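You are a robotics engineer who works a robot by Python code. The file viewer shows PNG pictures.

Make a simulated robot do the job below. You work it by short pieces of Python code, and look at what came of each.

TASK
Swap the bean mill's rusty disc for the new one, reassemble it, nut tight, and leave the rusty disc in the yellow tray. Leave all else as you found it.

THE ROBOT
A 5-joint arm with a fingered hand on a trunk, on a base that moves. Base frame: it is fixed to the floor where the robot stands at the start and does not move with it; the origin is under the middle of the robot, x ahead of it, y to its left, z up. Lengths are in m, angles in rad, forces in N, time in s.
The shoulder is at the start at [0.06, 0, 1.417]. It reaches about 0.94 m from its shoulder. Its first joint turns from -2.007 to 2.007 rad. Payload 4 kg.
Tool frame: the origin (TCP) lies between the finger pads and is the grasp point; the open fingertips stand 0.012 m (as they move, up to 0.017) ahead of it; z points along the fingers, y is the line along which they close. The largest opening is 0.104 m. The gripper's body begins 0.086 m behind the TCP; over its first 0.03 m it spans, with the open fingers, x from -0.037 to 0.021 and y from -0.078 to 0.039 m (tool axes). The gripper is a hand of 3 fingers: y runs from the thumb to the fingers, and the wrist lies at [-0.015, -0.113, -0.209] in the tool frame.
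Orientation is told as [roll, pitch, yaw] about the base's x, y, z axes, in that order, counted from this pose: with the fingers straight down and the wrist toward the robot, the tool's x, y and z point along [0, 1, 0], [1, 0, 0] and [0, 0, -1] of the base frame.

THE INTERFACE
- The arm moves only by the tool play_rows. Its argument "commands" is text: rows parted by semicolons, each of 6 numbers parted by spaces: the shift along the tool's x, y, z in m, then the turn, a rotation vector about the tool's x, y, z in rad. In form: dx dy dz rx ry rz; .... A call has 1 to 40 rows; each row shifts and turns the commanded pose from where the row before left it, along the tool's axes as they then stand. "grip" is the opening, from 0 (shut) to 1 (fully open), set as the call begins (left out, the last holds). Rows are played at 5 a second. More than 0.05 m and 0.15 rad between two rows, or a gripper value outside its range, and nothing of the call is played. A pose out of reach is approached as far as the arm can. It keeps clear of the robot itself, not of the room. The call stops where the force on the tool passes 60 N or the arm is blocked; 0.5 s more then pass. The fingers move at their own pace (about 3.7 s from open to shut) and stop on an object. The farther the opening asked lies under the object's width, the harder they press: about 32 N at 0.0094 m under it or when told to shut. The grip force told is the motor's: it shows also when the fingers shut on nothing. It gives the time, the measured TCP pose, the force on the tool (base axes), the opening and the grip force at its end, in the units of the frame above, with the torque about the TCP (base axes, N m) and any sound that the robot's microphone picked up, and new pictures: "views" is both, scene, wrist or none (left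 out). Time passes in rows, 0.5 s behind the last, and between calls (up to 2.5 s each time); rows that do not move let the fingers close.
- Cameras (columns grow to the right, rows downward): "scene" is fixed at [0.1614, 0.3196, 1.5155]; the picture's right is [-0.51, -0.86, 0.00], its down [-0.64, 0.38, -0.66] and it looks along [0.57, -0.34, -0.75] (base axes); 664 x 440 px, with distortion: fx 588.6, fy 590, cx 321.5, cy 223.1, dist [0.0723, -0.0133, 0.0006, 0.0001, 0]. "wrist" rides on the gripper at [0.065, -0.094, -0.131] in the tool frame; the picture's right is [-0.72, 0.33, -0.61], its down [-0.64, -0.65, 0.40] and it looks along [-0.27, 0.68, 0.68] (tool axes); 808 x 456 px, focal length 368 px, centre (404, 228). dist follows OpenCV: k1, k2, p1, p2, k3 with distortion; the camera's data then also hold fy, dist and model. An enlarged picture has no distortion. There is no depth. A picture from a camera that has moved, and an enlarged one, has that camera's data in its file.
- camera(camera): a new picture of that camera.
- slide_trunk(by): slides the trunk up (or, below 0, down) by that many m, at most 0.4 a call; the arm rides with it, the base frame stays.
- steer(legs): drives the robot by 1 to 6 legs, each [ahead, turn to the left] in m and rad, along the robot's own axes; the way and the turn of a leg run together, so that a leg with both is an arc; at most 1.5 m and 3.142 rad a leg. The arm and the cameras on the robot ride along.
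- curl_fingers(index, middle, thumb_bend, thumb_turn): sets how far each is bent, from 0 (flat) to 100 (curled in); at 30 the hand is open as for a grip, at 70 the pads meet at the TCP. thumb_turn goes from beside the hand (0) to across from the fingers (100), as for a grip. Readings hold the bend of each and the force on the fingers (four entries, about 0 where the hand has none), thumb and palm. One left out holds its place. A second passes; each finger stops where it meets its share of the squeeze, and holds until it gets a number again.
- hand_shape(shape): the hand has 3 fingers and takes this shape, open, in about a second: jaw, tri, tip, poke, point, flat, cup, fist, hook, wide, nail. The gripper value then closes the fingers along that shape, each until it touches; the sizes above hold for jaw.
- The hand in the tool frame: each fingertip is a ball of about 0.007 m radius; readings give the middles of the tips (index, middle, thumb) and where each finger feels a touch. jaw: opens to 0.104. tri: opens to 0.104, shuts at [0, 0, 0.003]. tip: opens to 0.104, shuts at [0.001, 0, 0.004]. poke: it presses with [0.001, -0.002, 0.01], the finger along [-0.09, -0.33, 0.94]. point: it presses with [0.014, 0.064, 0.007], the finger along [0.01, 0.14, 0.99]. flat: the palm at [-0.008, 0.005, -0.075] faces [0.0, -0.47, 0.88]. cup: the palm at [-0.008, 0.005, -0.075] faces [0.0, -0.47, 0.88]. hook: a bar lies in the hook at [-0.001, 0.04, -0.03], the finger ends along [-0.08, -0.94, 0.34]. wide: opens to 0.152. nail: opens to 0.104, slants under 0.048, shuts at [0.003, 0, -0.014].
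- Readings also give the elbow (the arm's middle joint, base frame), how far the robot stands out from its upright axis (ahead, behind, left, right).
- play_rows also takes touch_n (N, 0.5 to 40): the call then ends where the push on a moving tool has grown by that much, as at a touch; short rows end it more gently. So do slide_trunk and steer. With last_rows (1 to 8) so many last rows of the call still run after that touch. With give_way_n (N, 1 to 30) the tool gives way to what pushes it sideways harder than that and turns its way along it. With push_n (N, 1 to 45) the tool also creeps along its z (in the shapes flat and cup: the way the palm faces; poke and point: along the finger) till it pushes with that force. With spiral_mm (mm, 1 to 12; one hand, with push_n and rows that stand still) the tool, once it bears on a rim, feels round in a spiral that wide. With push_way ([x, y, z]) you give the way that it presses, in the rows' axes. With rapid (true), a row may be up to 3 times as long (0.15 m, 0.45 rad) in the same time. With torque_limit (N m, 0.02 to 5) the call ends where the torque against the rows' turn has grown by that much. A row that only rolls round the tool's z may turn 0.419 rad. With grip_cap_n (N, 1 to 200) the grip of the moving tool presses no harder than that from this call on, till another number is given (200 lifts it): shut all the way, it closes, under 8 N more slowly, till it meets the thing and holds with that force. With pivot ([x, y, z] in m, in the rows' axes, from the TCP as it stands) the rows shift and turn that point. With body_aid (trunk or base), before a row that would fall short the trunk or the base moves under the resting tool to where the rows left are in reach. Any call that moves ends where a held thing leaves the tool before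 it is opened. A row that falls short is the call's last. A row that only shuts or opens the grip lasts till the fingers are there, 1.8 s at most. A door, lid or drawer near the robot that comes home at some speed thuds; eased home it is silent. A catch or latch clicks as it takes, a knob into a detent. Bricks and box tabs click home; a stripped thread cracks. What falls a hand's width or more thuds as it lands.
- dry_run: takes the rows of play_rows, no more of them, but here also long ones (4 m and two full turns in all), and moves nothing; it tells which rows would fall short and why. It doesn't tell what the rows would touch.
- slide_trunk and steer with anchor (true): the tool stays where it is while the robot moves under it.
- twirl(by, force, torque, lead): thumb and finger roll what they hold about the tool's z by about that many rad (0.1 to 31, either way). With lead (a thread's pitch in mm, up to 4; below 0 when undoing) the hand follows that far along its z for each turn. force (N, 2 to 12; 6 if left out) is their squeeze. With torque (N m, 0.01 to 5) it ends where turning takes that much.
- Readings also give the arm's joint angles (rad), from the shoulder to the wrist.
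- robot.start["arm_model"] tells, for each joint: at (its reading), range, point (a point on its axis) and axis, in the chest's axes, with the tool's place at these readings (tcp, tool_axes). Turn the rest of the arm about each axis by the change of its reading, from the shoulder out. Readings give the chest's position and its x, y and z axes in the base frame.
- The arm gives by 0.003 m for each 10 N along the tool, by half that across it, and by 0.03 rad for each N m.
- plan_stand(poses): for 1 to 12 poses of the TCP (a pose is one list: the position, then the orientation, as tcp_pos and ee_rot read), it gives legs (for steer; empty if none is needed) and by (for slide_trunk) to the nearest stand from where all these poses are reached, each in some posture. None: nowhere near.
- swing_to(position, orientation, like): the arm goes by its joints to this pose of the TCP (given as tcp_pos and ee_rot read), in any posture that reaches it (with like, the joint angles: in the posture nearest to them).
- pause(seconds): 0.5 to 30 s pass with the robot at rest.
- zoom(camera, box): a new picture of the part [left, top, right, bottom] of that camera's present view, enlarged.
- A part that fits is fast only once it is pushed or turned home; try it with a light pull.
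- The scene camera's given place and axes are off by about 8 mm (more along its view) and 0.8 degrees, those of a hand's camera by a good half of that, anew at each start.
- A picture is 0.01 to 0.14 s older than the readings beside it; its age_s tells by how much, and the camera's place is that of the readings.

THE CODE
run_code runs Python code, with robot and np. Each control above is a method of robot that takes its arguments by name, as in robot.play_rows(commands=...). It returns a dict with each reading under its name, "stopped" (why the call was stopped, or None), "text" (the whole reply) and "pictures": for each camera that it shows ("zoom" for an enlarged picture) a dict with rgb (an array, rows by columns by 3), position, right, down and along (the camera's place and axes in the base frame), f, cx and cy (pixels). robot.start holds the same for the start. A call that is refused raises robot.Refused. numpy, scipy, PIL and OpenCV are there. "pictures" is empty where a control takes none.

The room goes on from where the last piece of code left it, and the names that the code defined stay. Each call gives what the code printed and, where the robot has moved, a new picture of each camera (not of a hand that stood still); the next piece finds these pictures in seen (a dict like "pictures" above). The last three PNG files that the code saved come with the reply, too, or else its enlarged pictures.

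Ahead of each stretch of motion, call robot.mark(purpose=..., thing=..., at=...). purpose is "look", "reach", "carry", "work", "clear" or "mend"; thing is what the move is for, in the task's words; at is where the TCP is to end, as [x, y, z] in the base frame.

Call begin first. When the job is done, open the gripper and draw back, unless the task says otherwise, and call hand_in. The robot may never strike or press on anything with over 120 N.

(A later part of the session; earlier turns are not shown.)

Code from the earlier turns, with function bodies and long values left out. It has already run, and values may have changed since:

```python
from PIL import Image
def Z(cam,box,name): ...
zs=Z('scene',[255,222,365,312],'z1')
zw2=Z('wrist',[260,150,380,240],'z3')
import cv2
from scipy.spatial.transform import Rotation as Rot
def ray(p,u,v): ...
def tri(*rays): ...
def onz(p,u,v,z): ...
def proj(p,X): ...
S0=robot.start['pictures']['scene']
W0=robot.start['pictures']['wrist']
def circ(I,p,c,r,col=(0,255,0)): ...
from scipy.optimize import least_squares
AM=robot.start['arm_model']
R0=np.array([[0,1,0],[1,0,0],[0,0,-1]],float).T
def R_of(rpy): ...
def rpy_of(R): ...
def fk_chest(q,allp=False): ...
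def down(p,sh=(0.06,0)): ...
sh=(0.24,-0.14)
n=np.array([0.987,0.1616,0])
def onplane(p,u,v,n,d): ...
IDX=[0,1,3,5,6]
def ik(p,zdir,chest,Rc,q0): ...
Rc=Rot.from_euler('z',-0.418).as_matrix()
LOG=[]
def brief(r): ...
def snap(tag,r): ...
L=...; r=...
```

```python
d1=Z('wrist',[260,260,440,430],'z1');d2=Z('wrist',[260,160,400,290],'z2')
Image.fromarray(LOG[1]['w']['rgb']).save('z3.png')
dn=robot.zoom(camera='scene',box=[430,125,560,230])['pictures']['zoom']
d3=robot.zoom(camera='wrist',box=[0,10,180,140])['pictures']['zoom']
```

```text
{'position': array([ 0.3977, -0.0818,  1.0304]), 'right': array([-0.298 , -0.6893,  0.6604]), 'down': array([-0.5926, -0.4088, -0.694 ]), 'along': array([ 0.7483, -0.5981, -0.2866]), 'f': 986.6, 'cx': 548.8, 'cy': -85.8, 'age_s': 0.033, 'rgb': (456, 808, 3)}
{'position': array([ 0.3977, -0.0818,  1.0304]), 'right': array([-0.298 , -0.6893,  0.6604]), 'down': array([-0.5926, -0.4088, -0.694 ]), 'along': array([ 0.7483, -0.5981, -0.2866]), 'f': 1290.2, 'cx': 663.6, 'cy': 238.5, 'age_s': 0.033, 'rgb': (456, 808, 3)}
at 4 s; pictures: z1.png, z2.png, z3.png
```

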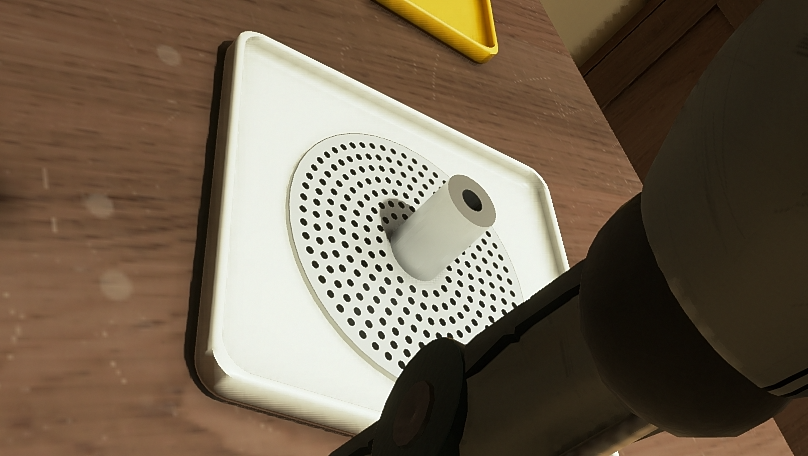

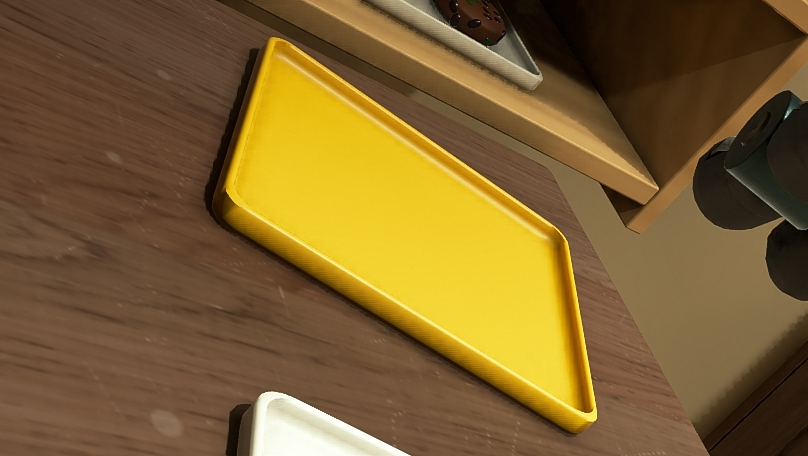

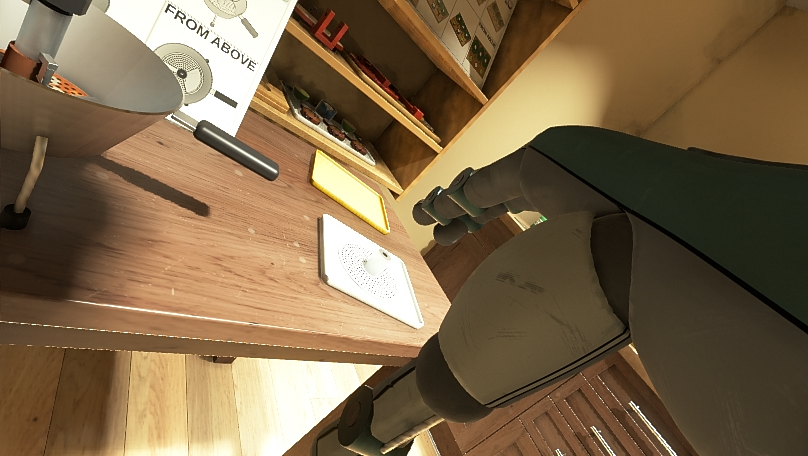

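```python
DOWN=np.array([0,0,-1.])
last=r
def cur():
    return np.array(last['tcp_pos']),R_of(last['ee_rot'])
def chest():
    return np.array(last['chest position']),Rot.from_matrix(np.array(last['chest axes']).T).as_matrix()
def plan(wps,step=0.035,rstep=0.12,start=None,ease=True,smooth=0):
    """wps: list of (pos, zdir). returns feasible poses along the polyline"""
    p0,R0_=start if start is not None else cur()
    P=[p0];Zs=[R0_[:,2]]
    for p,z in wps: P.append(np.array(p,float));Zs.append(np.array(z,float)/np.linalg.norm(z))
    dense=[]
    for i in range(len(P)-1):
        cost=max(np.linalg.norm(P[i+1]-P[i])/step,np.arccos(np.clip(Zs[i]@Zs[i+1],-1,1))/rstep*1.3,1e-3)
        m=max(2,int(cost*20))
        for t in np.linspace(0,1,m,endpoint=False): dense.append(np.r_[P[i]+(P[i+1]-P[i])*t,Zs[i]+(Zs[i+1]-Zs[i])*t])
    dense.append(np.r_[P[-1],Zs[-1]]);dense=np.array(dense)
    if smooth:
        k=int(smooth*20);pad=np.r_[np.repeat(dense[:1],k,0),dense,np.repeat(dense[-1:],k,0)]
        dense=np.array([pad[i:i+k+1].mean(0) for i in range(len(pad)-k)])
    ch,Rc=chest()
    N=max(1,int(np.ceil((len(dense)-1)/20-1e-6)))
    while True:
        q=np.array(last['joint angles']);out=[];ok=True;pp,Rp=p0,R0_
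        for t in np.linspace(0,1,N+1)[1:]:
            x=t*(len(dense)-1);i=min(int(x),len(dense)-2);d=dense[i]+(dense[i+1]-dense[i])*(x-i)
            q,R,e=ik(d[:3],d[3:]/np.linalg.norm(d[3:]),ch,Rc,q)
            assert e<0.002,('unreachable',d,e)
            if Rot.from_matrix(Rp.T@R).magnitude()>0.145 or np.linalg.norm(d[:3]-pp)>0.049: ok=False;break
            out.append((d[:3],R));pp,Rp=d[:3],R
        if ok: return (p0,R0_),out
        N+=1
def rows_of(st,poses):
    p,R=st;rows=[]
    for p1,R1 in poses:
        rows.append(np.r_[R.T@(p1-p),Rot.from_matrix(R.T@R1).as_rotvec()]);p,R=p1,R1
    return rows
def txt(rows): return '; '.join(' '.join('%.5f'%v for v in r_) for r_ in rows)
def play(rows,**kw):
    global last
    last=robot.play_rows(commands=txt(rows),**kw);brief(last);return last
def go(wps,step=0.035,rstep=0.12,smooth=0,still=0,**kw):
    st,ps=plan(wps,step,rstep,smooth=smooth)
    return play(rows_of(st,ps)+[np.zeros(6)]*still,**kw)
st,ps=plan([([0.575,-0.02,0.985],[0.15,0,-1])])
print(robot.dry_run(commands=txt(rows_of(st,ps)))['text'])
robot.mark(purpose='reach',thing='nut',at=[0.606,0.075,0.955])
last=robot.hand_shape(shape='tip');brief(last)
r=go([([0.575,-0.02,0.985],[0.15,0,-1])],grip=0.55);L=snap('mid',r)
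m1=robot.zoom(camera='wrist',box=[100,100,400,300])['pictures']['zoom']
Image.fromarray(L['w']['rgb']).save('z1.png')
r=go([([0.606,0.075,0.955],DOWN)],step=0.03);L=snap('hover',r)
```

```text
every row is in reach
fingertips at the last pose, as now bent (base frame): [[0.63, -0.001, 0.989], [0.635, -0.017, 0.989], [0.519, -0.035, 0.973]]
clock 4.5 | stopped None | tcp_pos [0.5058, -0.1959, 0.9553] | ee_rot [0.051, -0.491, -0.429] | wrist_force [-0.4, 0.0, -0.2] | torque [0.0, -0.01, -0.03] | gripper_width 0.0977 | grasp_force 0.0 | finger forces [0.0, 0.1, 0.1, 0.0, 0.0, 0.1] | fingertips [[0.0003, 0.0575, 0.0023], [-0.0094, -0.0027, -0.0429], [-0.0004, -0.0585, 0.003]] | joint angles [-0.035, 1.681, 0.0, 2.332, 0.0, -2.011, 0.051] | chest position [0.1807, -0.079, 1.4163] | 
   []
clock 6.6 | stopped None | tcp_pos [0.5761, -0.0199, 0.9856] | ee_rot [-0.038, -0.145, 0.245] | wrist_force [-0.9, -0.5, -0.3] | torque [-0.01, 0.0, 0.02] | gripper_width 0.0565 | grasp_force 0.0 | finger forces [0.1, 0.1, 0.0, 0.0, 0.1, 0.0] | fingertips [[-0.0005, 0.0345, 0.0039], [-0.0089, -0.0027, -0.0473], [0.0002, -0.0383, 0.0037]] | joint angles [-0.621, 1.18, 0.0, 2.412, 0.0, -1.243, -0.051] | chest position [0.1808, -0.0786, 1.4163] | 
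   ["joints allow a turn about the tool's z of: [0.0, 0.0]"]
clock 7.9 | stopped None | tcp_pos [0.6034, 0.0745, 0.9557] | ee_rot [0.006, 0.001, 0.408] | wrist_force [0.2, 0.2, 0.8] | torque [0.02, 0.02, 0.02] | gripper_width 0.0565 | grasp_force 0.0 | finger forces [0.0, 0.0, 0.1, 0.1, 0.0, 0.1] | fingertips [[-0.0005, 0.0345, 0.0039], [-0.0089, -0.0027, -0.0473], [0.0002, -0.0383, 0.0037]] | joint angles [-0.834, 1.154, 0.0, 2.173, 0.0, -0.829, 0.009] | chest position [0.1809, -0.0789, 1.4163] | 
   ["joints allow a turn about the tool's z of: [0.0, 0.0]"]
at 8 s; pictures: scene, wrist, z1.png
```

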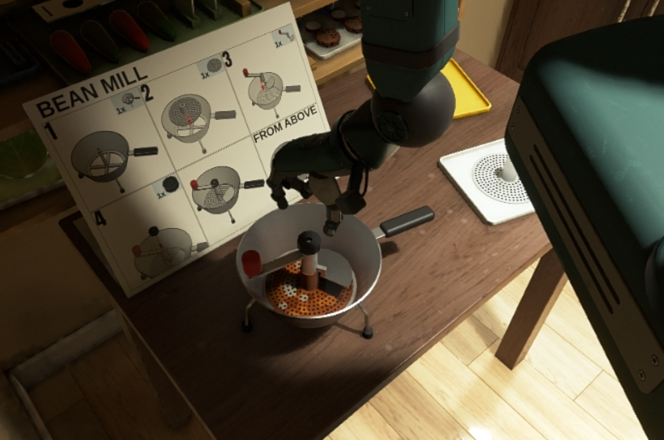

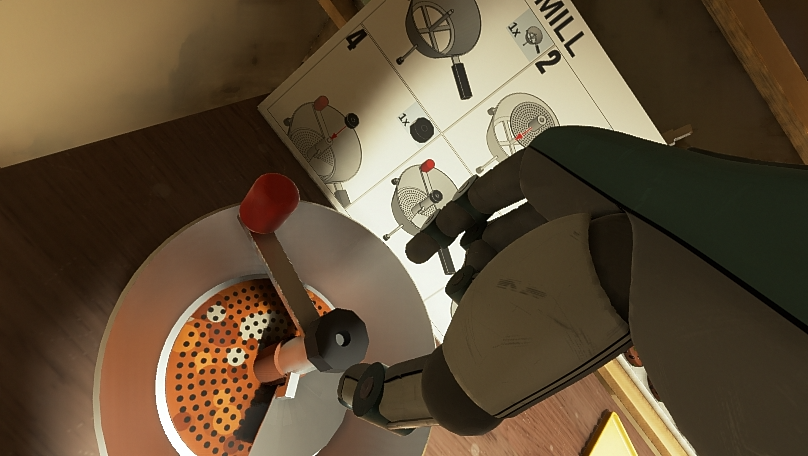

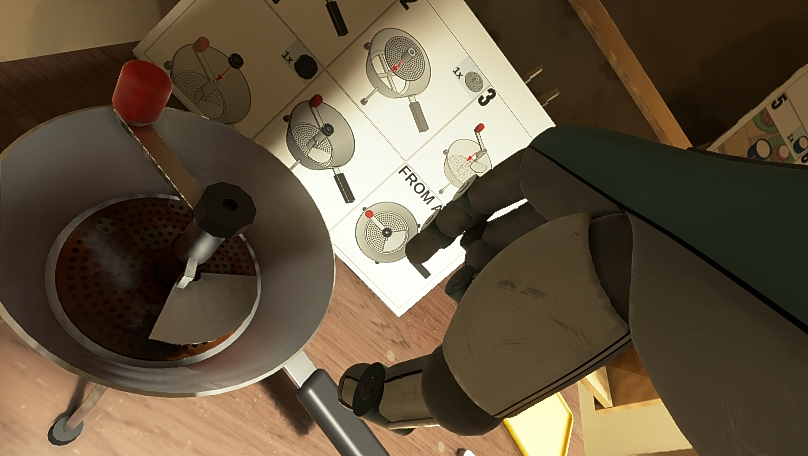

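```python
h1=Z('wrist',[240,280,400,420],'z1')
h2=robot.zoom(camera='wrist',box=[90,160,450,456])['pictures']['zoom']
Image.fromarray(m1['rgb']).save('z2.png')
sift=cv2.SIFT_create(nfeatures=6000,contrastThreshold=0.015)
cl=cv2.createCLAHE(3.0,(8,8))
HANDPOLY=np.array([[808,160],[690,140],[550,118],[470,160],[400,200],[400,270],[440,300],[425,340],[335,360],[300,456],[808,456]])
def feats(p,wr):
    g=cl.apply(cv2.cvtColor(p['rgb'],cv2.COLOR_RGB2GRAY));m=np.full(g.shape,255,np.uint8)
    if wr: cv2.fillPoly(m,[HANDPOLY],0)
    k,d=sift.detectAndCompute(g,m);d=np.sqrt(d/d.sum(1,keepdims=True))
    return np.array([x.pt for x in k]),d
def match(A,B,tol=0.025):
    ms=cv2.BFMatcher().knnMatch(A['f'][1],B['f'][1],k=2);out=[];seen_=set()
    for m,n_ in ms:
        if m.distance<0.75*n_.distance:
            ua=A['f'][0][m.queryIdx];ub=B['f'][0][m.trainIdx]
            if tuple(ua) in seen_: continue
            ra,rb=ray(A['p'],*ua),ray(B['p'],*ub);X,e=tri(ra,rb)
            da=(X-ra[0])@ra[1];db=(X-rb[0])@rb[1]
            if da>0.1 and db>0.1 and e[0]/da<tol: out.append((ua,ub,X));seen_.add(tuple(ua))
    return out
V=[dict(p=L['w'],wr=True,tag=L['tag']) for L in LOG]+[dict(p=S0,wr=False,tag='S')]
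for v in V: v['f']=feats(v['p'],v['wr'])
M={}
for i in range(len(V)):
    for j in range(i+1,len(V)):
        M[i,j]=match(V[i],V[j]);print(V[i]['tag'],V[j]['tag'],len(M[i,j]))
for L in LOG:
    p=L['w'];R=R_of(L['r']['ee_rot']);print(R.T@(p['position']-L['r']['tcp_pos']),R.T@p['right'],R.T@p['along'])
```

```text
{'position': array([0.4924, 0.0973, 1.0879]), 'right': array([ 0.5871, -0.5327,  0.6095]), 'down': array([-0.3454, -0.8458, -0.4067]), 'along': array([ 0.7321,  0.0281, -0.6806]), 'f': 1198.0, 'cx': 677.6, 'cy': -169.4, 'age_s': 0.035, 'rgb': (456, 808, 3)}
start turn 6
start drive 2
start mid 15
start hover 18
start S 57
turn drive 87
turn mid 3
turn hover 1
turn S 9
drive mid 2
drive hover 0
drive S 25
mid hover 14
mid S 20
hover S 38
[ 0.0638 -0.0941 -0.1334] [-0.719   0.3267 -0.6135] [-0.2688  0.6833  0.6788]
[ 0.0663 -0.0933 -0.1319] [-0.7207  0.3255 -0.6121] [-0.2678  0.6837  0.6788]
[ 0.0646 -0.0935 -0.1301] [-0.7205  0.3253 -0.6125] [-0.2676  0.6844  0.6781]
[ 0.0649 -0.0946 -0.1315] [-0.7189  0.3254 -0.6142] [-0.2681  0.6855  0.677 ]
[ 0.0658 -0.093  -0.1317] [-0.7182  0.3269 -0.6141] [-0.2688  0.6838  0.6783]
at 8 s; pictures: z1.png, z2.png
```

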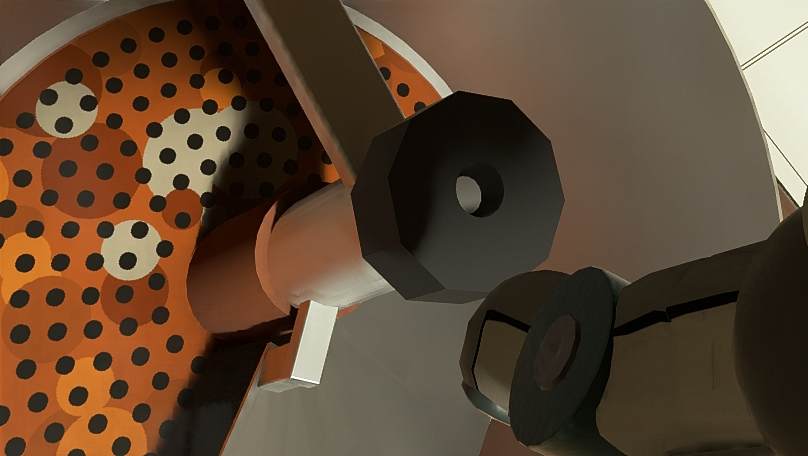

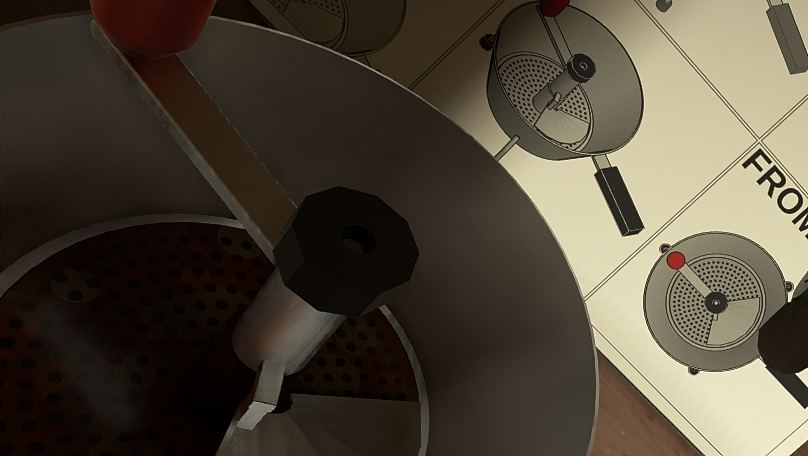

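```python
Xs=np.array([m[2] for k in ((0,5),(3,5),(4,5)) for m in M[k]])
best=None;rng=np.random.default_rng(0)
for _ in range(500):
    s=Xs[rng.choice(len(Xs),3,replace=False)];nn=np.cross(s[1]-s[0],s[2]-s[0]);nn/=np.linalg.norm(nn)+1e-12
    inl=abs((Xs-s[0])@nn)<0.005
    if best is None or inl.sum()>best.sum(): best=inl
cB=Xs[best].mean(0);nB=np.linalg.svd(Xs[best]-cB)[2][2];nB*=np.sign(nB[2]);print(best.sum(),cB,nB)
uB=np.cross([0,0,1],nB);uB/=np.linalg.norm(uB);vB=np.cross(uB,nB)
def projN(p,X):
    q=X-p['position'];z=q@p['along'];x=q@p['right']/z;y=q@p['down']/z
    if 'dist' in p:
        k1,k2,p1,p2,k3=p['dist'];r2=x*x+y*y;s=1+k1*r2+k2*r2*r2
        x,y=x*s+2*p1*x*y+p2*(r2+2*x*x),y*s+p1*(r2+2*y*y)+2*p2*x*y
    return np.stack([p['cx']+p['f']*x,p['cy']+p.get('fy',p['f'])*y],-1),z
def rect(v,c,u,w,W,H,res):
    gx,gy=np.meshgrid((np.arange(W)-W/2)*res,(np.arange(H)-H/2)*res)
    X=c+gx[...,None]*u+gy[...,None]*w;uv,z=projN(v['p'],X);uv[z<0.05]=-10
    g=cv2.cvtColor(v['p']['rgb'],cv2.COLOR_RGB2GRAY).astype(np.float32);m=np.full(g.shape,255,np.uint8)
    if v['wr'] and v['p']['f']<400: cv2.fillPoly(m,[HANDPOLY],0)
    mp=(uv-0.5).astype(np.float32)
    I=cv2.remap(np.log(g+8),mp[...,0],mp[...,1],cv2.INTER_CUBIC);mm=cv2.remap(m,mp[...,0],mp[...,1],cv2.INTER_NEAREST)
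    I=cv2.GaussianBlur(I,(0,0),1.0)-cv2.GaussianBlur(I,(0,0),5)
    return I,mm,uv
def tracks(V,c,u,w,W,H,res,ref,hw=16,sr=22,thr=0.7):
    Rr=[rect(v,c,u,w,W,H,res) for v in V];out=[]
    I0,m0,uv0=Rr[ref];me=[cv2.erode(x[1],np.ones((2*hw+9,)*2,np.uint8)) for x in Rr]
    pts=cv2.goodFeaturesToTrack(I0,400,0.0005,18,mask=me[ref],blockSize=15)[:,0].astype(int)
    for x,y in pts:
        if min(x,y,W-x-1,H-y-1)<hw+sr: continue
        t=I0[y-hw:y+hw+1,x-hw:x+hw+1];tr={ref:uv0[y,x]}
        for j,(I,m,uv) in enumerate(Rr):
            if j==ref: continue
            cc=cv2.matchTemplate(I[y-hw-sr:y+hw+sr+1,x-hw-sr:x+hw+sr+1],t,cv2.TM_CCOEFF_NORMED)
            _,mx,_,(i0,j0)=cv2.minMaxLoc(cc)
            if mx<thr or min(i0,j0)<1 or max(i0,j0)>2*sr-1 or not me[j][y+j0-sr,x+i0-sr]: continue
            c2=cc.copy();c2[max(0,j0-4):j0+5,max(0,i0-4):i0+5]=-1
            if c2.max()>mx-0.12: continue
            dx=0.5*(cc[j0,i0-1]-cc[j0,i0+1])/(cc[j0,i0-1]-2*mx+cc[j0,i0+1]);dy=0.5*(cc[j0-1,i0]-cc[j0+1,i0])/(cc[j0-1,i0]-2*mx+cc[j0+1,i0])
            X=c+(x+i0-sr+dx-W/2)*res*u+(y+j0-sr+dy-H/2)*res*w
            tr[j]=projN(V[j]['p'],X)[0]
        if len(tr)>1: out.append(tr)
    return out
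TB=tracks(V,cB,uB,vB,640,500,0.001,5)
TT=tracks(V,np.array([0.75,-0.12,0.752]),np.array([0,-1.,0]),np.array([-1.,0,0]),1000,750,0.001,5,thr=0.6)
TT+=tracks(V,np.array([0.75,-0.12,0.752]),np.array([0,-1.,0]),np.array([-1.,0,0]),1000,750,0.001,1,thr=0.6)
for T_ in (TB,TT): print(len(T_),[sum(j in t for t in T_) for j in range(6)])
```

```text
65 [0.8693 0.1733 0.9365] [-0.8536 -0.1368  0.5026]
89 [58, 14, 10, 43, 25, 89]
197 [61, 144, 94, 9, 7, 157]
at 8 s; pictures: none, as the robot has not moved
```

```python
from scipy.sparse import lil_matrix
def camR(p): 
    U,_,Vt=np.linalg.svd(np.array([p['right'],p['down'],p['along']]).T);return U@Vt
def adj(p,d,d2=None):
    R=camR(p);q=dict(p);pos=p['position']+R@d[:3];R=R@Rot.from_rotvec(d[3:]).as_matrix()
    if d2 is not None: pos=pos+d2[:3];R=Rot.from_rotvec(d2[3:]).as_matrix()@R
    q['position']=pos;q['right'],q['down'],q['along']=R.T;return q
def tofull(pz,u,v,pf):
    o,d=ray(pz,u,v);return projN(pf,pf['position']+d)[0]
man=[{5:tofull(zs,327.5,86.5,S0),0:tofull(zw2,520.5,118.5,W0),3:tofull(m1,359,240,V[3]['p']),4:tofull(h1,480,190,V[4]['p'])},
     {5:tofull(dn,412,152.5,S0),2:tofull(d1,472.5,201,V[2]['p'])}]
def BA(V,TR,sp=0.0007,sr=0.001):
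    nv=len(V)
    UV=np.zeros((len(TR),nv,2));Wt=np.zeros((len(TR),nv))
    for i,t in enumerate(TR):
        for j,uv in t.items(): UV[i,j]=uv;Wt[i,j]=1
    D=np.zeros((len(TR),nv,3))
    for j,v in enumerate(V):
        R=camR(v['p'])
        for i in range(len(TR)): D[i,j]=R.T@ray(v['p'],*UV[i,j])[1]
    def cams(x): return [adj(v['p'],x[:6],x[12+6*j:18+6*j]) if v['wr'] else adj(v['p'],x[6:12]) for j,v in enumerate(V)]
    def res(x,ret=False):
        C=cams(x);A=np.zeros((len(TR),3,3));b=np.zeros((len(TR),3))
        for j,c_ in enumerate(C):
            d=D[:,j]@camR(c_).T;Mx=(np.eye(3)-d[:,:,None]*d[:,None,:])*(Wt[:,j]*WW[:,j])[:,None,None];A+=Mx;b+=Mx@c_['position']
        X=np.linalg.solve(A,b[...,None])[...,0]
        E=np.stack([(projN(c_,X)[0]-UV[:,j]) for j,c_ in enumerate(C)],1);E[Wt==0]=0
        if ret: return X,E,C
        e=E[Wt>0]/0.4;nn=np.linalg.norm(e,axis=1,keepdims=True)+1e-9;e=e/nn*np.sqrt(2*np.log1p(nn**2/2))
        pri=np.r_[[0.003]*3,[0.005]*3,[0.006,0.006,0.01],[0.01]*3,([sp]*3+[sr]*3)*nv]
        return np.r_[e.ravel(),x/pri]
    WW=np.ones_like(Wt);x=np.zeros(12+6*nv);X,E,C=res(x,True)
    WW=np.stack([(c_['f']/np.linalg.norm(X-c_['position'],axis=1))**2 for c_ in C],1)
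    s=least_squares(res,x,x_scale=1e-3);X,E,C=res(s.x,True)
    sd=np.sqrt(np.diag(np.linalg.inv(s.jac.T@s.jac)))
    print('wrist',s.x[:6],sd[:6]);print('scene',s.x[6:12],sd[6:12]);print(s.x[12:].reshape(-1,6));print('med err',np.median(np.linalg.norm(E[Wt>0],axis=1)))
    return s.x,X,E,C
xc,X,E,C=BA(V,man+TB+TT)
print(X[:2],E[:2]);XT=X[2+len(TB):];print('table z',np.median(XT[:,2]))
g=abs(XT[:,2]-np.median(XT[:,2]))<0.004;print(np.linalg.lstsq(np.c_[XT[g,:2]-[0.65,-0.1],np.ones(g.sum())],XT[g,2],rcond=None)[0],g.sum())
def tcp_est(r,w=None):
    ch=np.array(r['chest position']);Rc=Rot.from_matrix(np.array(r['chest axes']).T).as_matrix();P,R=fk_chest(r['joint angles'])
    o=[np.array(r['tcp_pos']),ch+Rc@P]
    if w is not None: o.append(w['position']-R_of(r['ee_rot'])@[0.065,-0.0937,-0.1315])
    return np.array(o)
for L in LOG: print(tcp_est(L['r'],L['w']).ravel())
def overlay_tips(p,r,I,tcp=None):
    R=R_of(r['ee_rot']);t=np.array(r['tcp_pos']) if tcp is None else tcp
    for f in r['fingertips']:
        uv,z=projN(p,t+R@f);cv2.circle(I,tuple(int(v*16) for v in uv),int(16*0.007*p['f']/z),(0,255,0),1,cv2.LINE_AA,4)
    uv,z=projN(p,t);cv2.drawMarker(I,tuple(int(v) for v in uv),(255,0,255))
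h3=robot.zoom(camera='wrist',box=[300,215,480,420])['pictures']['zoom']
I=(255*(h3['rgb']/255)**0.6).astype(np.uint8);overlay_tips(adj(h3,xc[:6]),last,I,tcp_est(last,h3)[2]);Image.fromarray(I).resize((1616,912)).save('z1.png')
h4=robot.zoom(camera='scene',box=[260,170,360,260])['pictures']['zoom']
I=(255*(h4['rgb']/255)**0.6).astype(np.uint8);overlay_tips(adj(h4,xc[6:12]),last,I,tcp_est(last,h3)[2]);Image.fromarray(I).resize((1328,882)).save('z2.png')
```

```text
wrist [-0.     -0.0029  0.0085 -0.0025  0.0036 -0.0084] [0.0013 0.0021 0.0016 0.0018 0.0024 0.0021]
scene [-0.0013 -0.0044  0.0154 -0.0067  0.006  -0.0078] [0.0019 0.0022 0.003  0.0023 0.0018 0.0025]
[[ 0.0007  0.0008 -0.0003  0.0002  0.0002  0.0002]
 [-0.     -0.0012 -0.0007 -0.0003  0.0004  0.0003]
 [-0.0004 -0.0002  0.0003 -0.0001 -0.0001 -0.0011]
 [-0.0004  0.      0.0004  0.0003  0.0001 -0.0001]
 [-0.      0.0006  0.0002  0.0001 -0.0003  0.0007]
 [ 0.      0.      0.      0.      0.      0.    ]]
med err 0.09407699733380774
[[ 0.6013  0.0732  0.912 ]
 [ 0.6494 -0.3604  0.8098]] [[[ 0.0965  0.1844]
  [ 0.      0.    ]
  [ 0.      0.    ]
  [-0.099  -0.0768]
  [ 0.0079  0.0084]
  [-0.0007 -0.094 ]]

 [[ 0.      0.    ]
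  [ 0.      0.    ]
  [-0.091  -0.0361]
  [ 0.      0.    ]
  [ 0.      0.    ]
  [ 0.1364 -0.0412]]]
table z 0.7653358850591508
[0.0012 0.0012 0.7654] 167
[0.3448 0.0274 0.9554 0.3437 0.0254 0.9563 0.3436 0.0261 0.9568]
[ 0.325  -0.1162  0.9557  0.3244 -0.1169  0.956   0.3256 -0.1151  0.9563]
[ 0.5057 -0.1949  0.957   0.5051 -0.1951  0.9561  0.5064 -0.1955  0.9558]
[ 0.5761 -0.0199  0.9856  0.5753 -0.0199  0.9847  0.5753 -0.0203  0.9855]
[0.6034 0.0745 0.9557 0.6044 0.0761 0.9548 0.6038 0.0755 0.9559]
at 8 s; pictures: z1.png, z2.png
```

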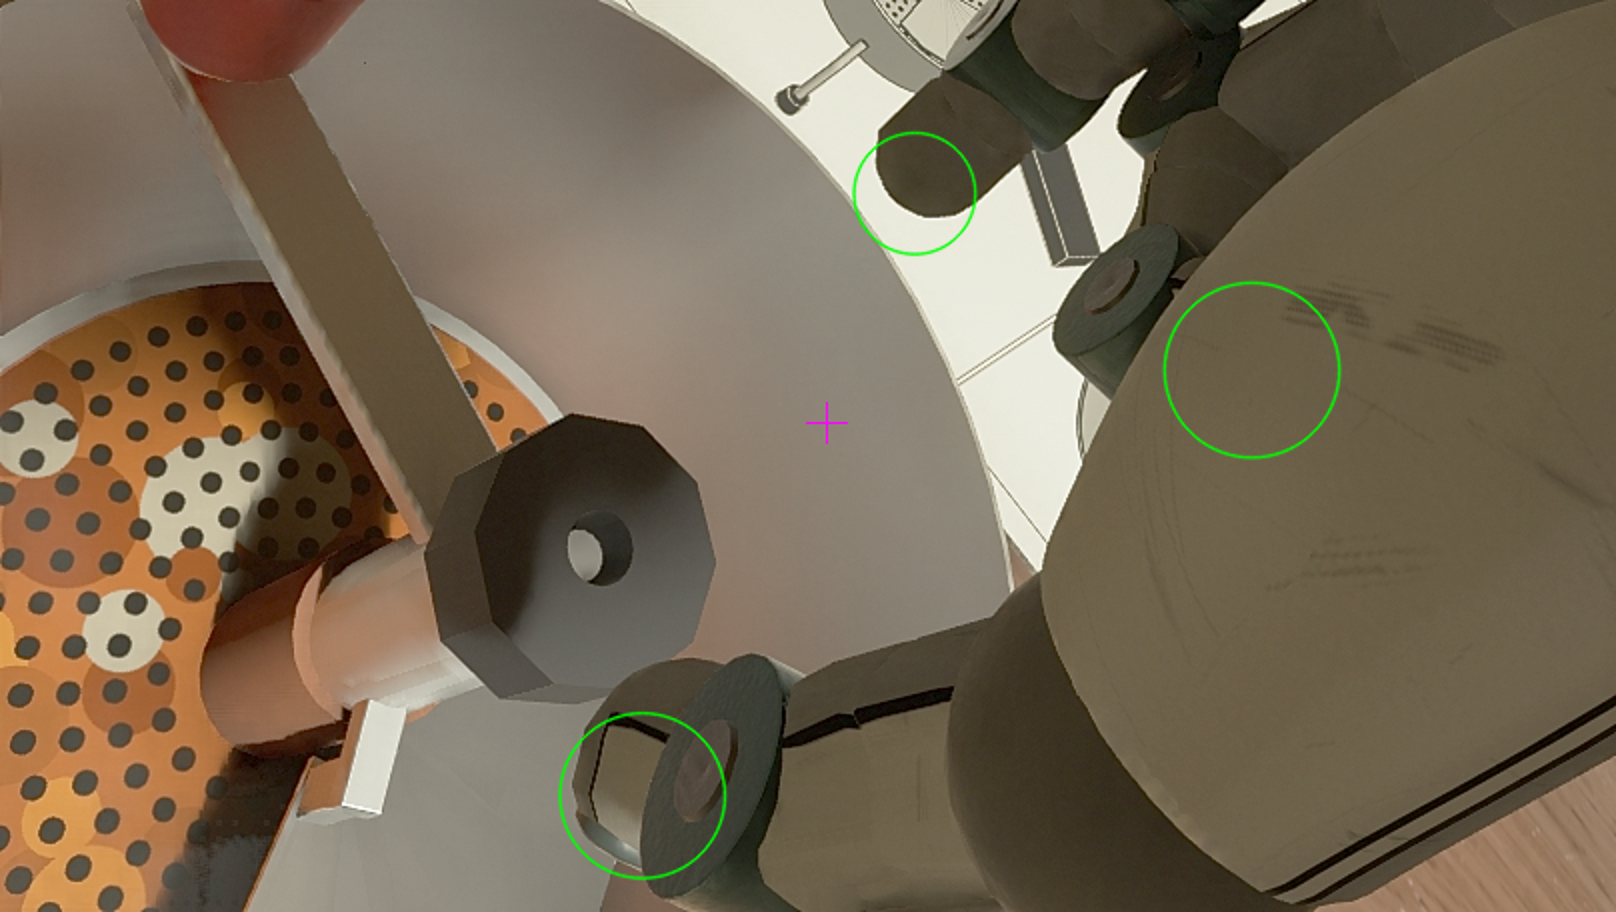

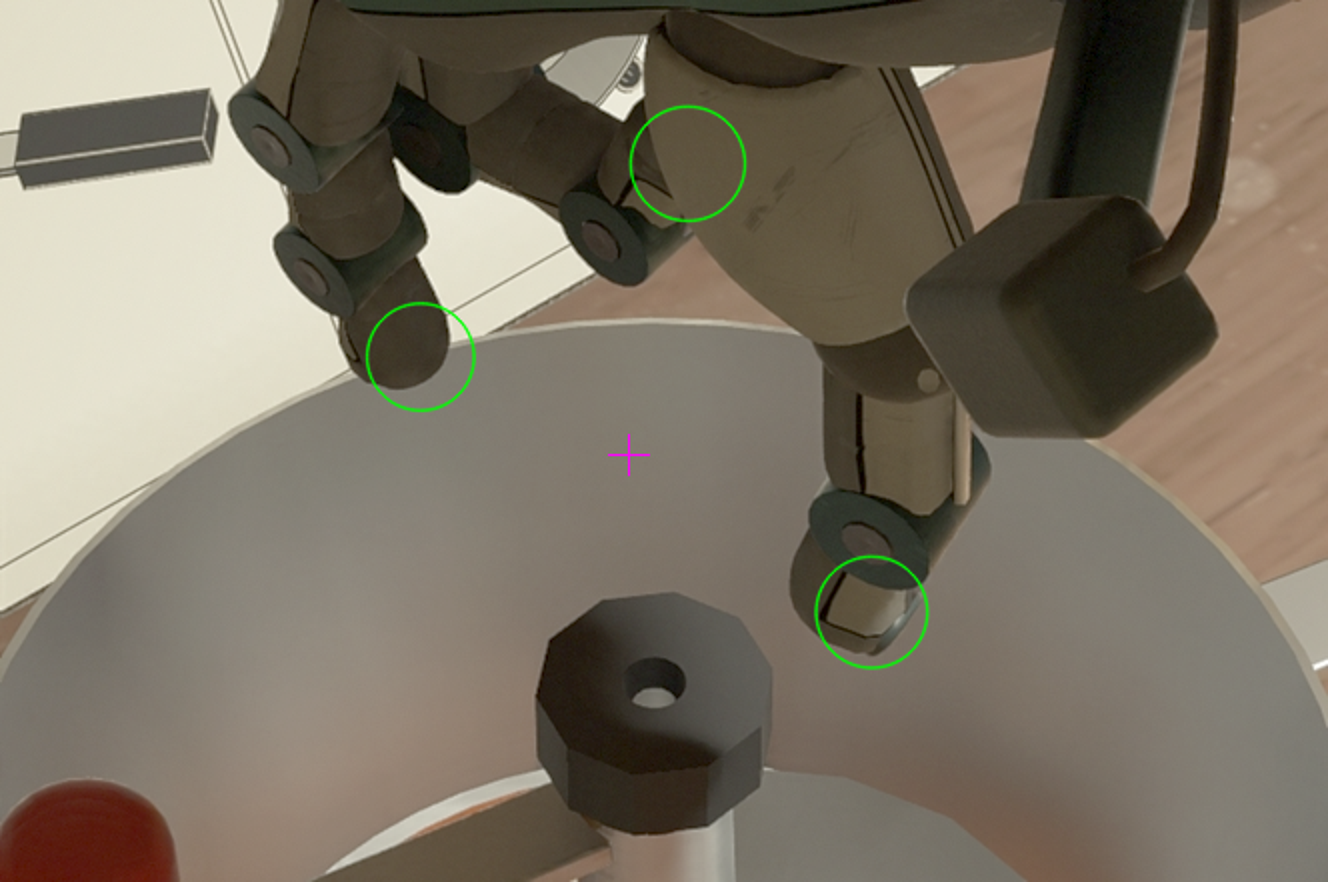

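```python
import inspect
CAMT=np.array([0.065,-0.0937,-0.1315])
def BA(V,TR,extra=None,sp=0.0007,sr=0.001,x0=None):
    nv=len(V)
    UV=np.zeros((len(TR),nv,2));Wt=np.zeros((len(TR),nv))
    for i,t in enumerate(TR):
        for j,uv in t.items(): UV[i,j]=uv;Wt[i,j]=1
    D=np.zeros((len(TR),nv,3))
    for j,v in enumerate(V):
        R=camR(v['p'])
        for i in range(len(TR)): D[i,j]=R.T@ray(v['p'],*UV[i,j])[1]
    def cams(x): return [adj(v['p'],x[:6],x[12+6*j:18+6*j]) if v['wr'] else adj(v['p'],x[6:12]) for j,v in enumerate(V)]
    def res(x,ret=False):
        C=cams(x);A=np.zeros((len(TR),3,3));b=np.zeros((len(TR),3))
        for j,c_ in enumerate(C):
            d=D[:,j]@camR(c_).T;Mx=(np.eye(3)-d[:,:,None]*d[:,None,:])*(Wt[:,j]*WW[:,j])[:,None,None];A+=Mx;b+=Mx@c_['position']
        X=np.linalg.solve(A,b[...,None])[...,0]
        E=np.stack([(projN(c_,X)[0]-UV[:,j]) for j,c_ in enumerate(C)],1);E[Wt==0]=0
        if ret: return X,E,C
        e=E[Wt>0]/0.3;nn=np.linalg.norm(e,axis=1,keepdims=True)+1e-9;e=e/nn*np.sqrt(2*np.log1p(nn**2/2))
        pri=np.r_[[0.003,0.003,0.005],[0.005]*3,[0.006,0.006,0.012],[0.01]*3,([sp]*3+[sr]*3)*nv]
        return np.r_[e.ravel(),x/pri,extra(x,X) if extra else []]
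    WW=np.ones_like(Wt);x=np.zeros(12+6*nv)
    if x0 is not None: x[:12]=x0[:12]
    X,E,C=res(x,True)
    WW=np.stack([(c_['f']/np.linalg.norm(X-c_['position'],axis=1))**2 for c_ in C],1)
    s=least_squares(res,x,x_scale=1e-3);X,E,C=res(s.x,True)
    sd=np.sqrt(np.diag(np.linalg.inv(s.jac.T@s.jac)))
    print('wrist',s.x[:6],sd[:6]);print('scene',s.x[6:12],sd[6:12]);print(s.x[12:].reshape(-1,6));print('med err',np.median(np.linalg.norm(E[Wt>0],axis=1)))
    if extra: print('extra',extra(s.x,X))
    return s.x,X,E,C
rH=last;RH=R_of(rH['ee_rot']);tH=h3['position']-RH@CAMT
def extra(x,X):
    d2=x[12+24:18+24];cw=adj(h3,x[:6]);cs=adj(h4,x[6:12]);o=[]
    for k,uw,us in ((0,(466,82.5),(199,170)),(2,(326,391),(431,299))):
        P=tH+RH@rH['fingertips'][k]
        uv,z=projN(cw,P);o+=list((uv-uw)*z/cw['f']/0.0008)
        uv,z=projN(cs,P+d2[:3]);o+=list((uv-us)*z/cs['f']/0.0008)
    return np.array(o)
xc,X,E,C=BA(V,man+TB+TT,extra,x0=xc)
print(X[:2]);XT=X[2+len(TB):];print('table z',np.median(XT[:,2]))
print('tcp',tH+xc[36:39],'nut-tcp',X[0]-tH-xc[36:39])
```

```text
wrist [-0.0015  0.0001  0.0121 -0.0034  0.0027 -0.0087] [0.0005 0.0007 0.0013 0.0016 0.0021 0.0018]
scene [-0.0002 -0.0039  0.0214 -0.0081  0.0063 -0.0083] [0.0013 0.0016 0.0019 0.002  0.0015 0.002 ]
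[[ 0.0003  0.0005 -0.0003  0.0001  0.0002 -0.    ]
 [ 0.0002 -0.001  -0.0006 -0.0003  0.0004  0.0006]
 [-0.0005  0.0003  0.0002 -0.0001  0.0001 -0.0009]
 [-0.0003 -0.      0.0004  0.0003  0.0001 -0.0003]
 [ 0.0003  0.0003  0.0003  0.     -0.0004  0.0005]
 [ 0.      0.      0.      0.      0.      0.    ]]
med err 0.09107688163100486
extra [-0.4419  0.343   0.8512  0.13    0.252  -0.5866 -0.6928  0.0255]
[[ 0.602   0.0712  0.9077]
 [ 0.65   -0.3618  0.8055]]
table z 0.7612220072490655
tcp [0.604  0.0758 0.9562] nut-tcp [-0.002  -0.0046 -0.0485]
at 8 s; pictures: none, as the robot has not moved
```

```python
def cur():
    w=robot.camera(camera='wrist')['pictures']['wrist']
    e=tcp_est(last,w)
    return e.mean(0),R_of(last['ee_rot'])
def cw(p): return adj(p,xc[:6])
def cs(p): return adj(p,xc[6:12])
def ZZ(cam,box):
    p=robot.zoom(camera=cam,box=[int(v) for v in box])['pictures']['zoom'];return p
def gam(p,g=0.65): return (255*(p['rgb']/255)**g).astype(np.uint8)
def save(I,name,s=1.5): Image.fromarray(I).resize((int(I.shape[1]*s),int(I.shape[0]*s)),Image.BICUBIC).save(name+'.png')
AX=X[0].copy();ND=X[1].copy()
tgt=np.array([AX[0],AX[1],0.9038])+0.001*RH[:,1]
robot.mark(purpose='reach',thing='nut',at=list(map(float,tgt)))
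r=go([(tgt+[0,0,0.02],DOWN),(tgt,DOWN)],step=0.012,touch_n=5);L=snap('atnut',r)
print(tcp_est(r,L['w']),tgt)
n1=ZZ('wrist',[300,215,480,420]);n2=ZZ('scene',[260,200,360,290])
save(gam(n1),'z1',2);save(gam(n2),'z2',2)
```

```text
clock 10.4 | stopped None | tcp_pos [0.6043, 0.0724, 0.9037] | ee_rot [0.001, 0.0, 0.406] | wrist_force [-0.3, 0.2, 0.6] | torque [-0.02, -0.02, 0.01] | gripper_width 0.0565 | grasp_force 0.0 | finger forces [0.0, 0.0, 0.0, 0.0, 0.0, 0.1] | fingertips [[-0.0005, 0.0345, 0.0039], [-0.0089, -0.0027, -0.0473], [0.0002, -0.0383, 0.0037]] | joint angles [-0.827, 1.314, 0.0, 2.051, 0.0, -0.869, 0.003] | chest position [0.1809, -0.079, 1.4163] | 
   ["joints allow a turn about the tool's z of: [0.0, 0.0]"]
[[0.6043 0.0724 0.9037]
 [0.6049 0.0729 0.9031]
 [0.6044 0.0718 0.9046]] [0.6029 0.0716 0.9038]
at 10 s; pictures: scene, wrist, z1.png, z2.png
```

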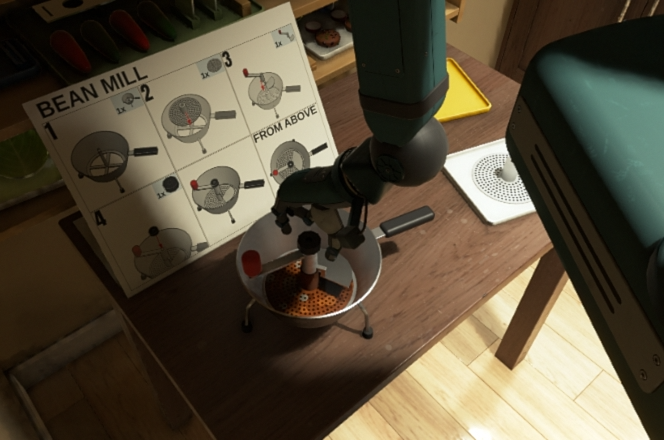

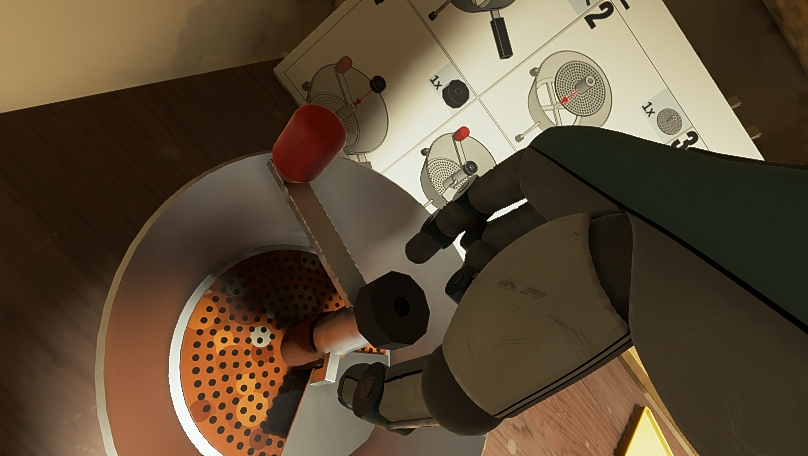

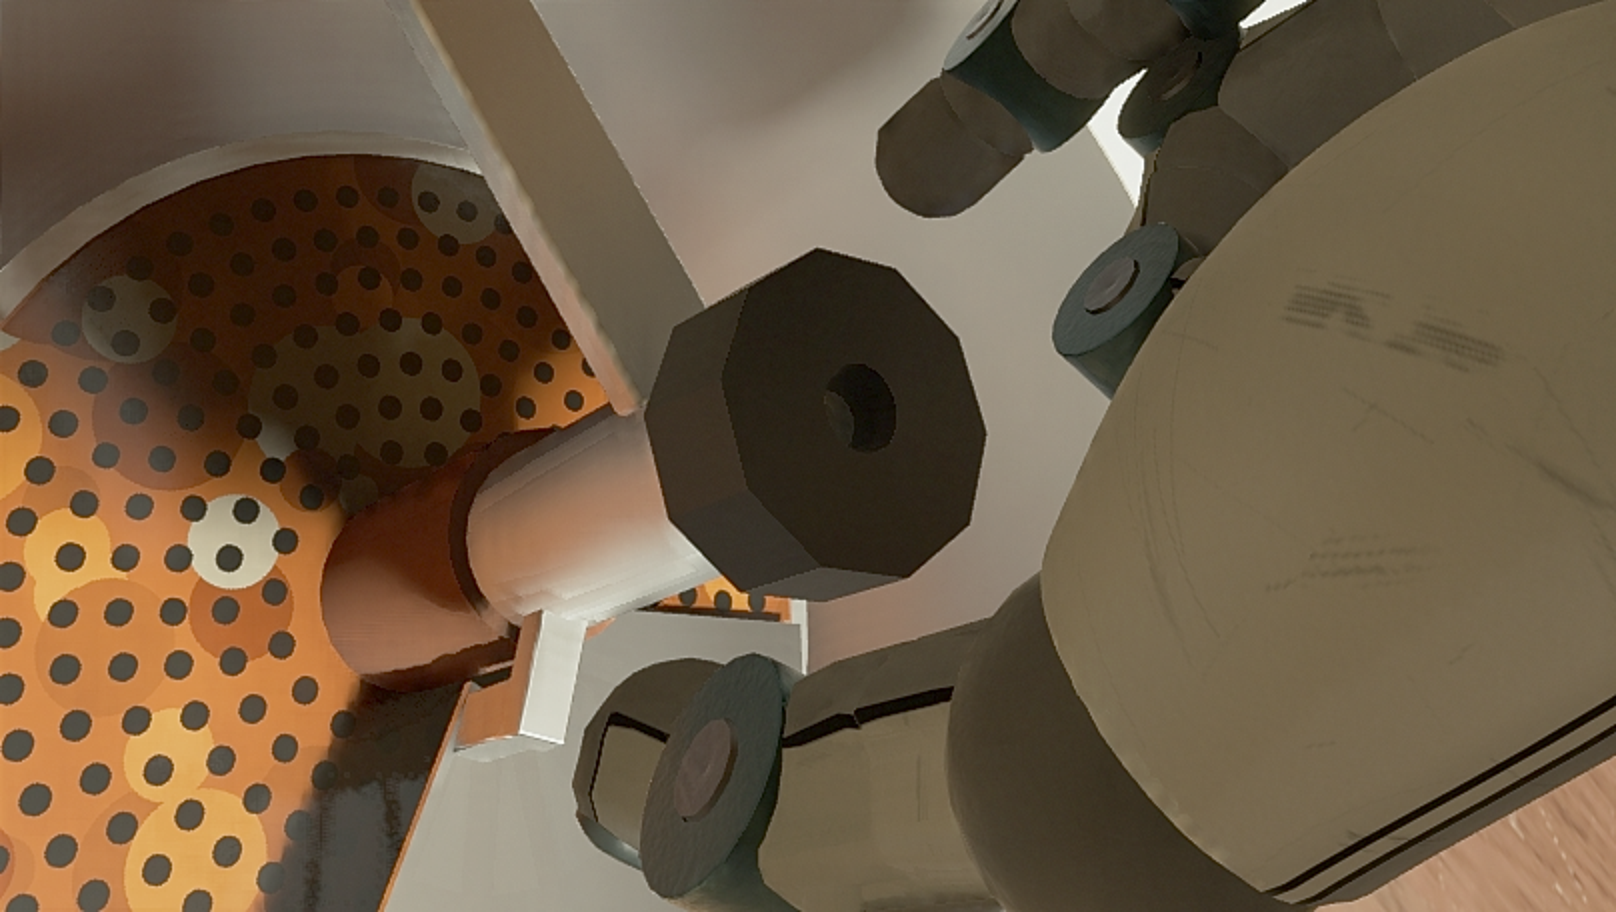

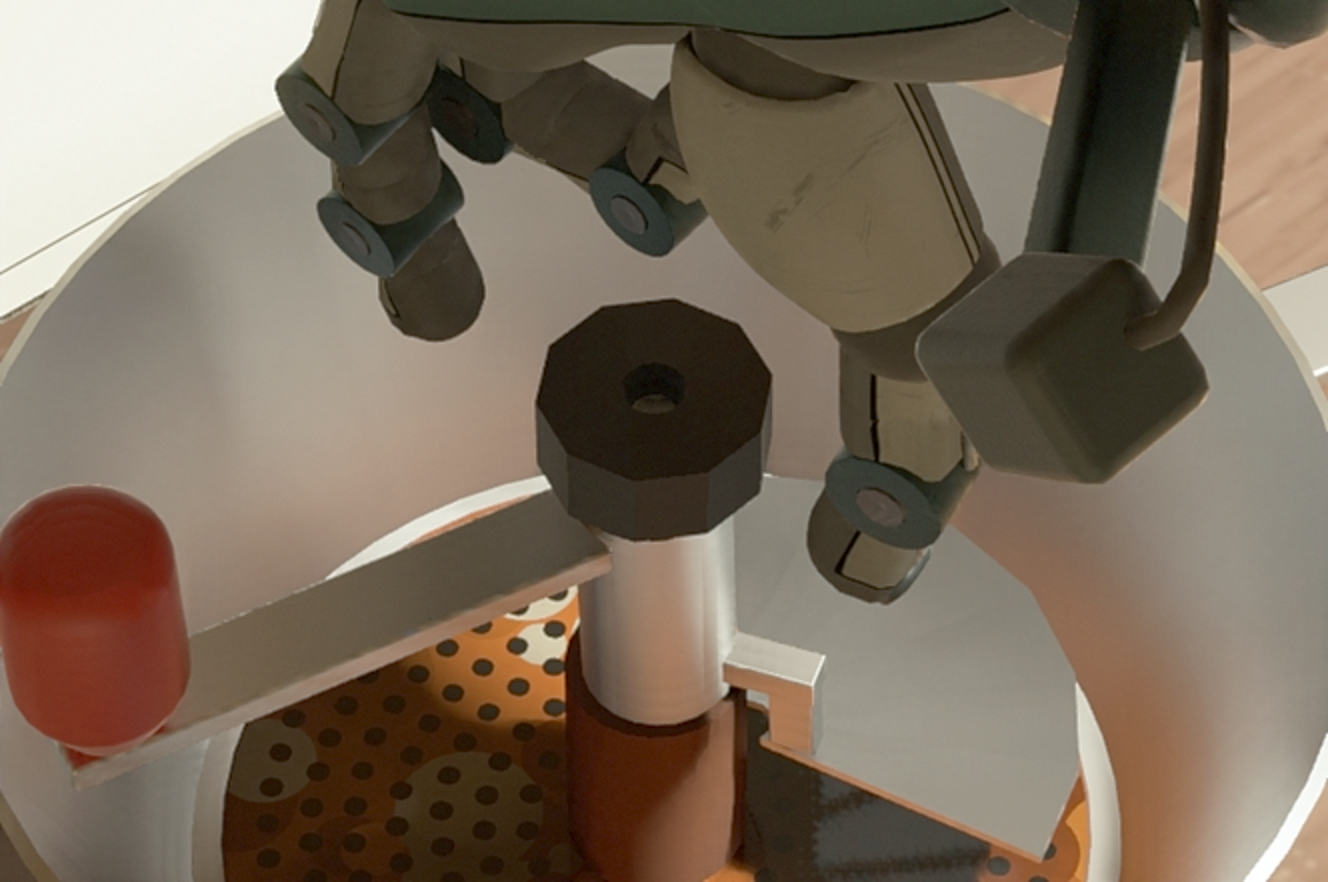

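```python
def intool(X,p,r=None):
    R=R_of((r or last)['ee_rot']);return R.T@(X-p['position'])+CAMT
Xn,e=tri(ray(cw(n1),861/2,408/2),ray(cs(n2),655/2,388/2));print(Xn,e,intool(Xn,n1))
print(intool(onz(cw(n1),861/2,408/2,AX[2]),n1))
R=R_of(last['ee_rot']);t=cur()[0]
for k in (0,2): print(2*projN(cs(n2),t+R@last['fingertips'][k])[0])
n3=ZZ('wrist',[230,90,450,456])
save(gam(LOG[3]['w'])[30:430,0:420],'z1',3);save(gam(h2),'z2',2);save(gam(zs),'z3',2)
```

```text
[0.6023 0.071  0.9077] [np.float64(0.00037690045626349416), np.float64(0.0003769004562633867)] [ 0.     -0.0023 -0.0031]
[-0.0003 -0.002  -0.0031]
[438.4923 295.7987]
[869.3459 549.8099]
at 10 s; pictures: z1.png, z2.png, z3.png
```

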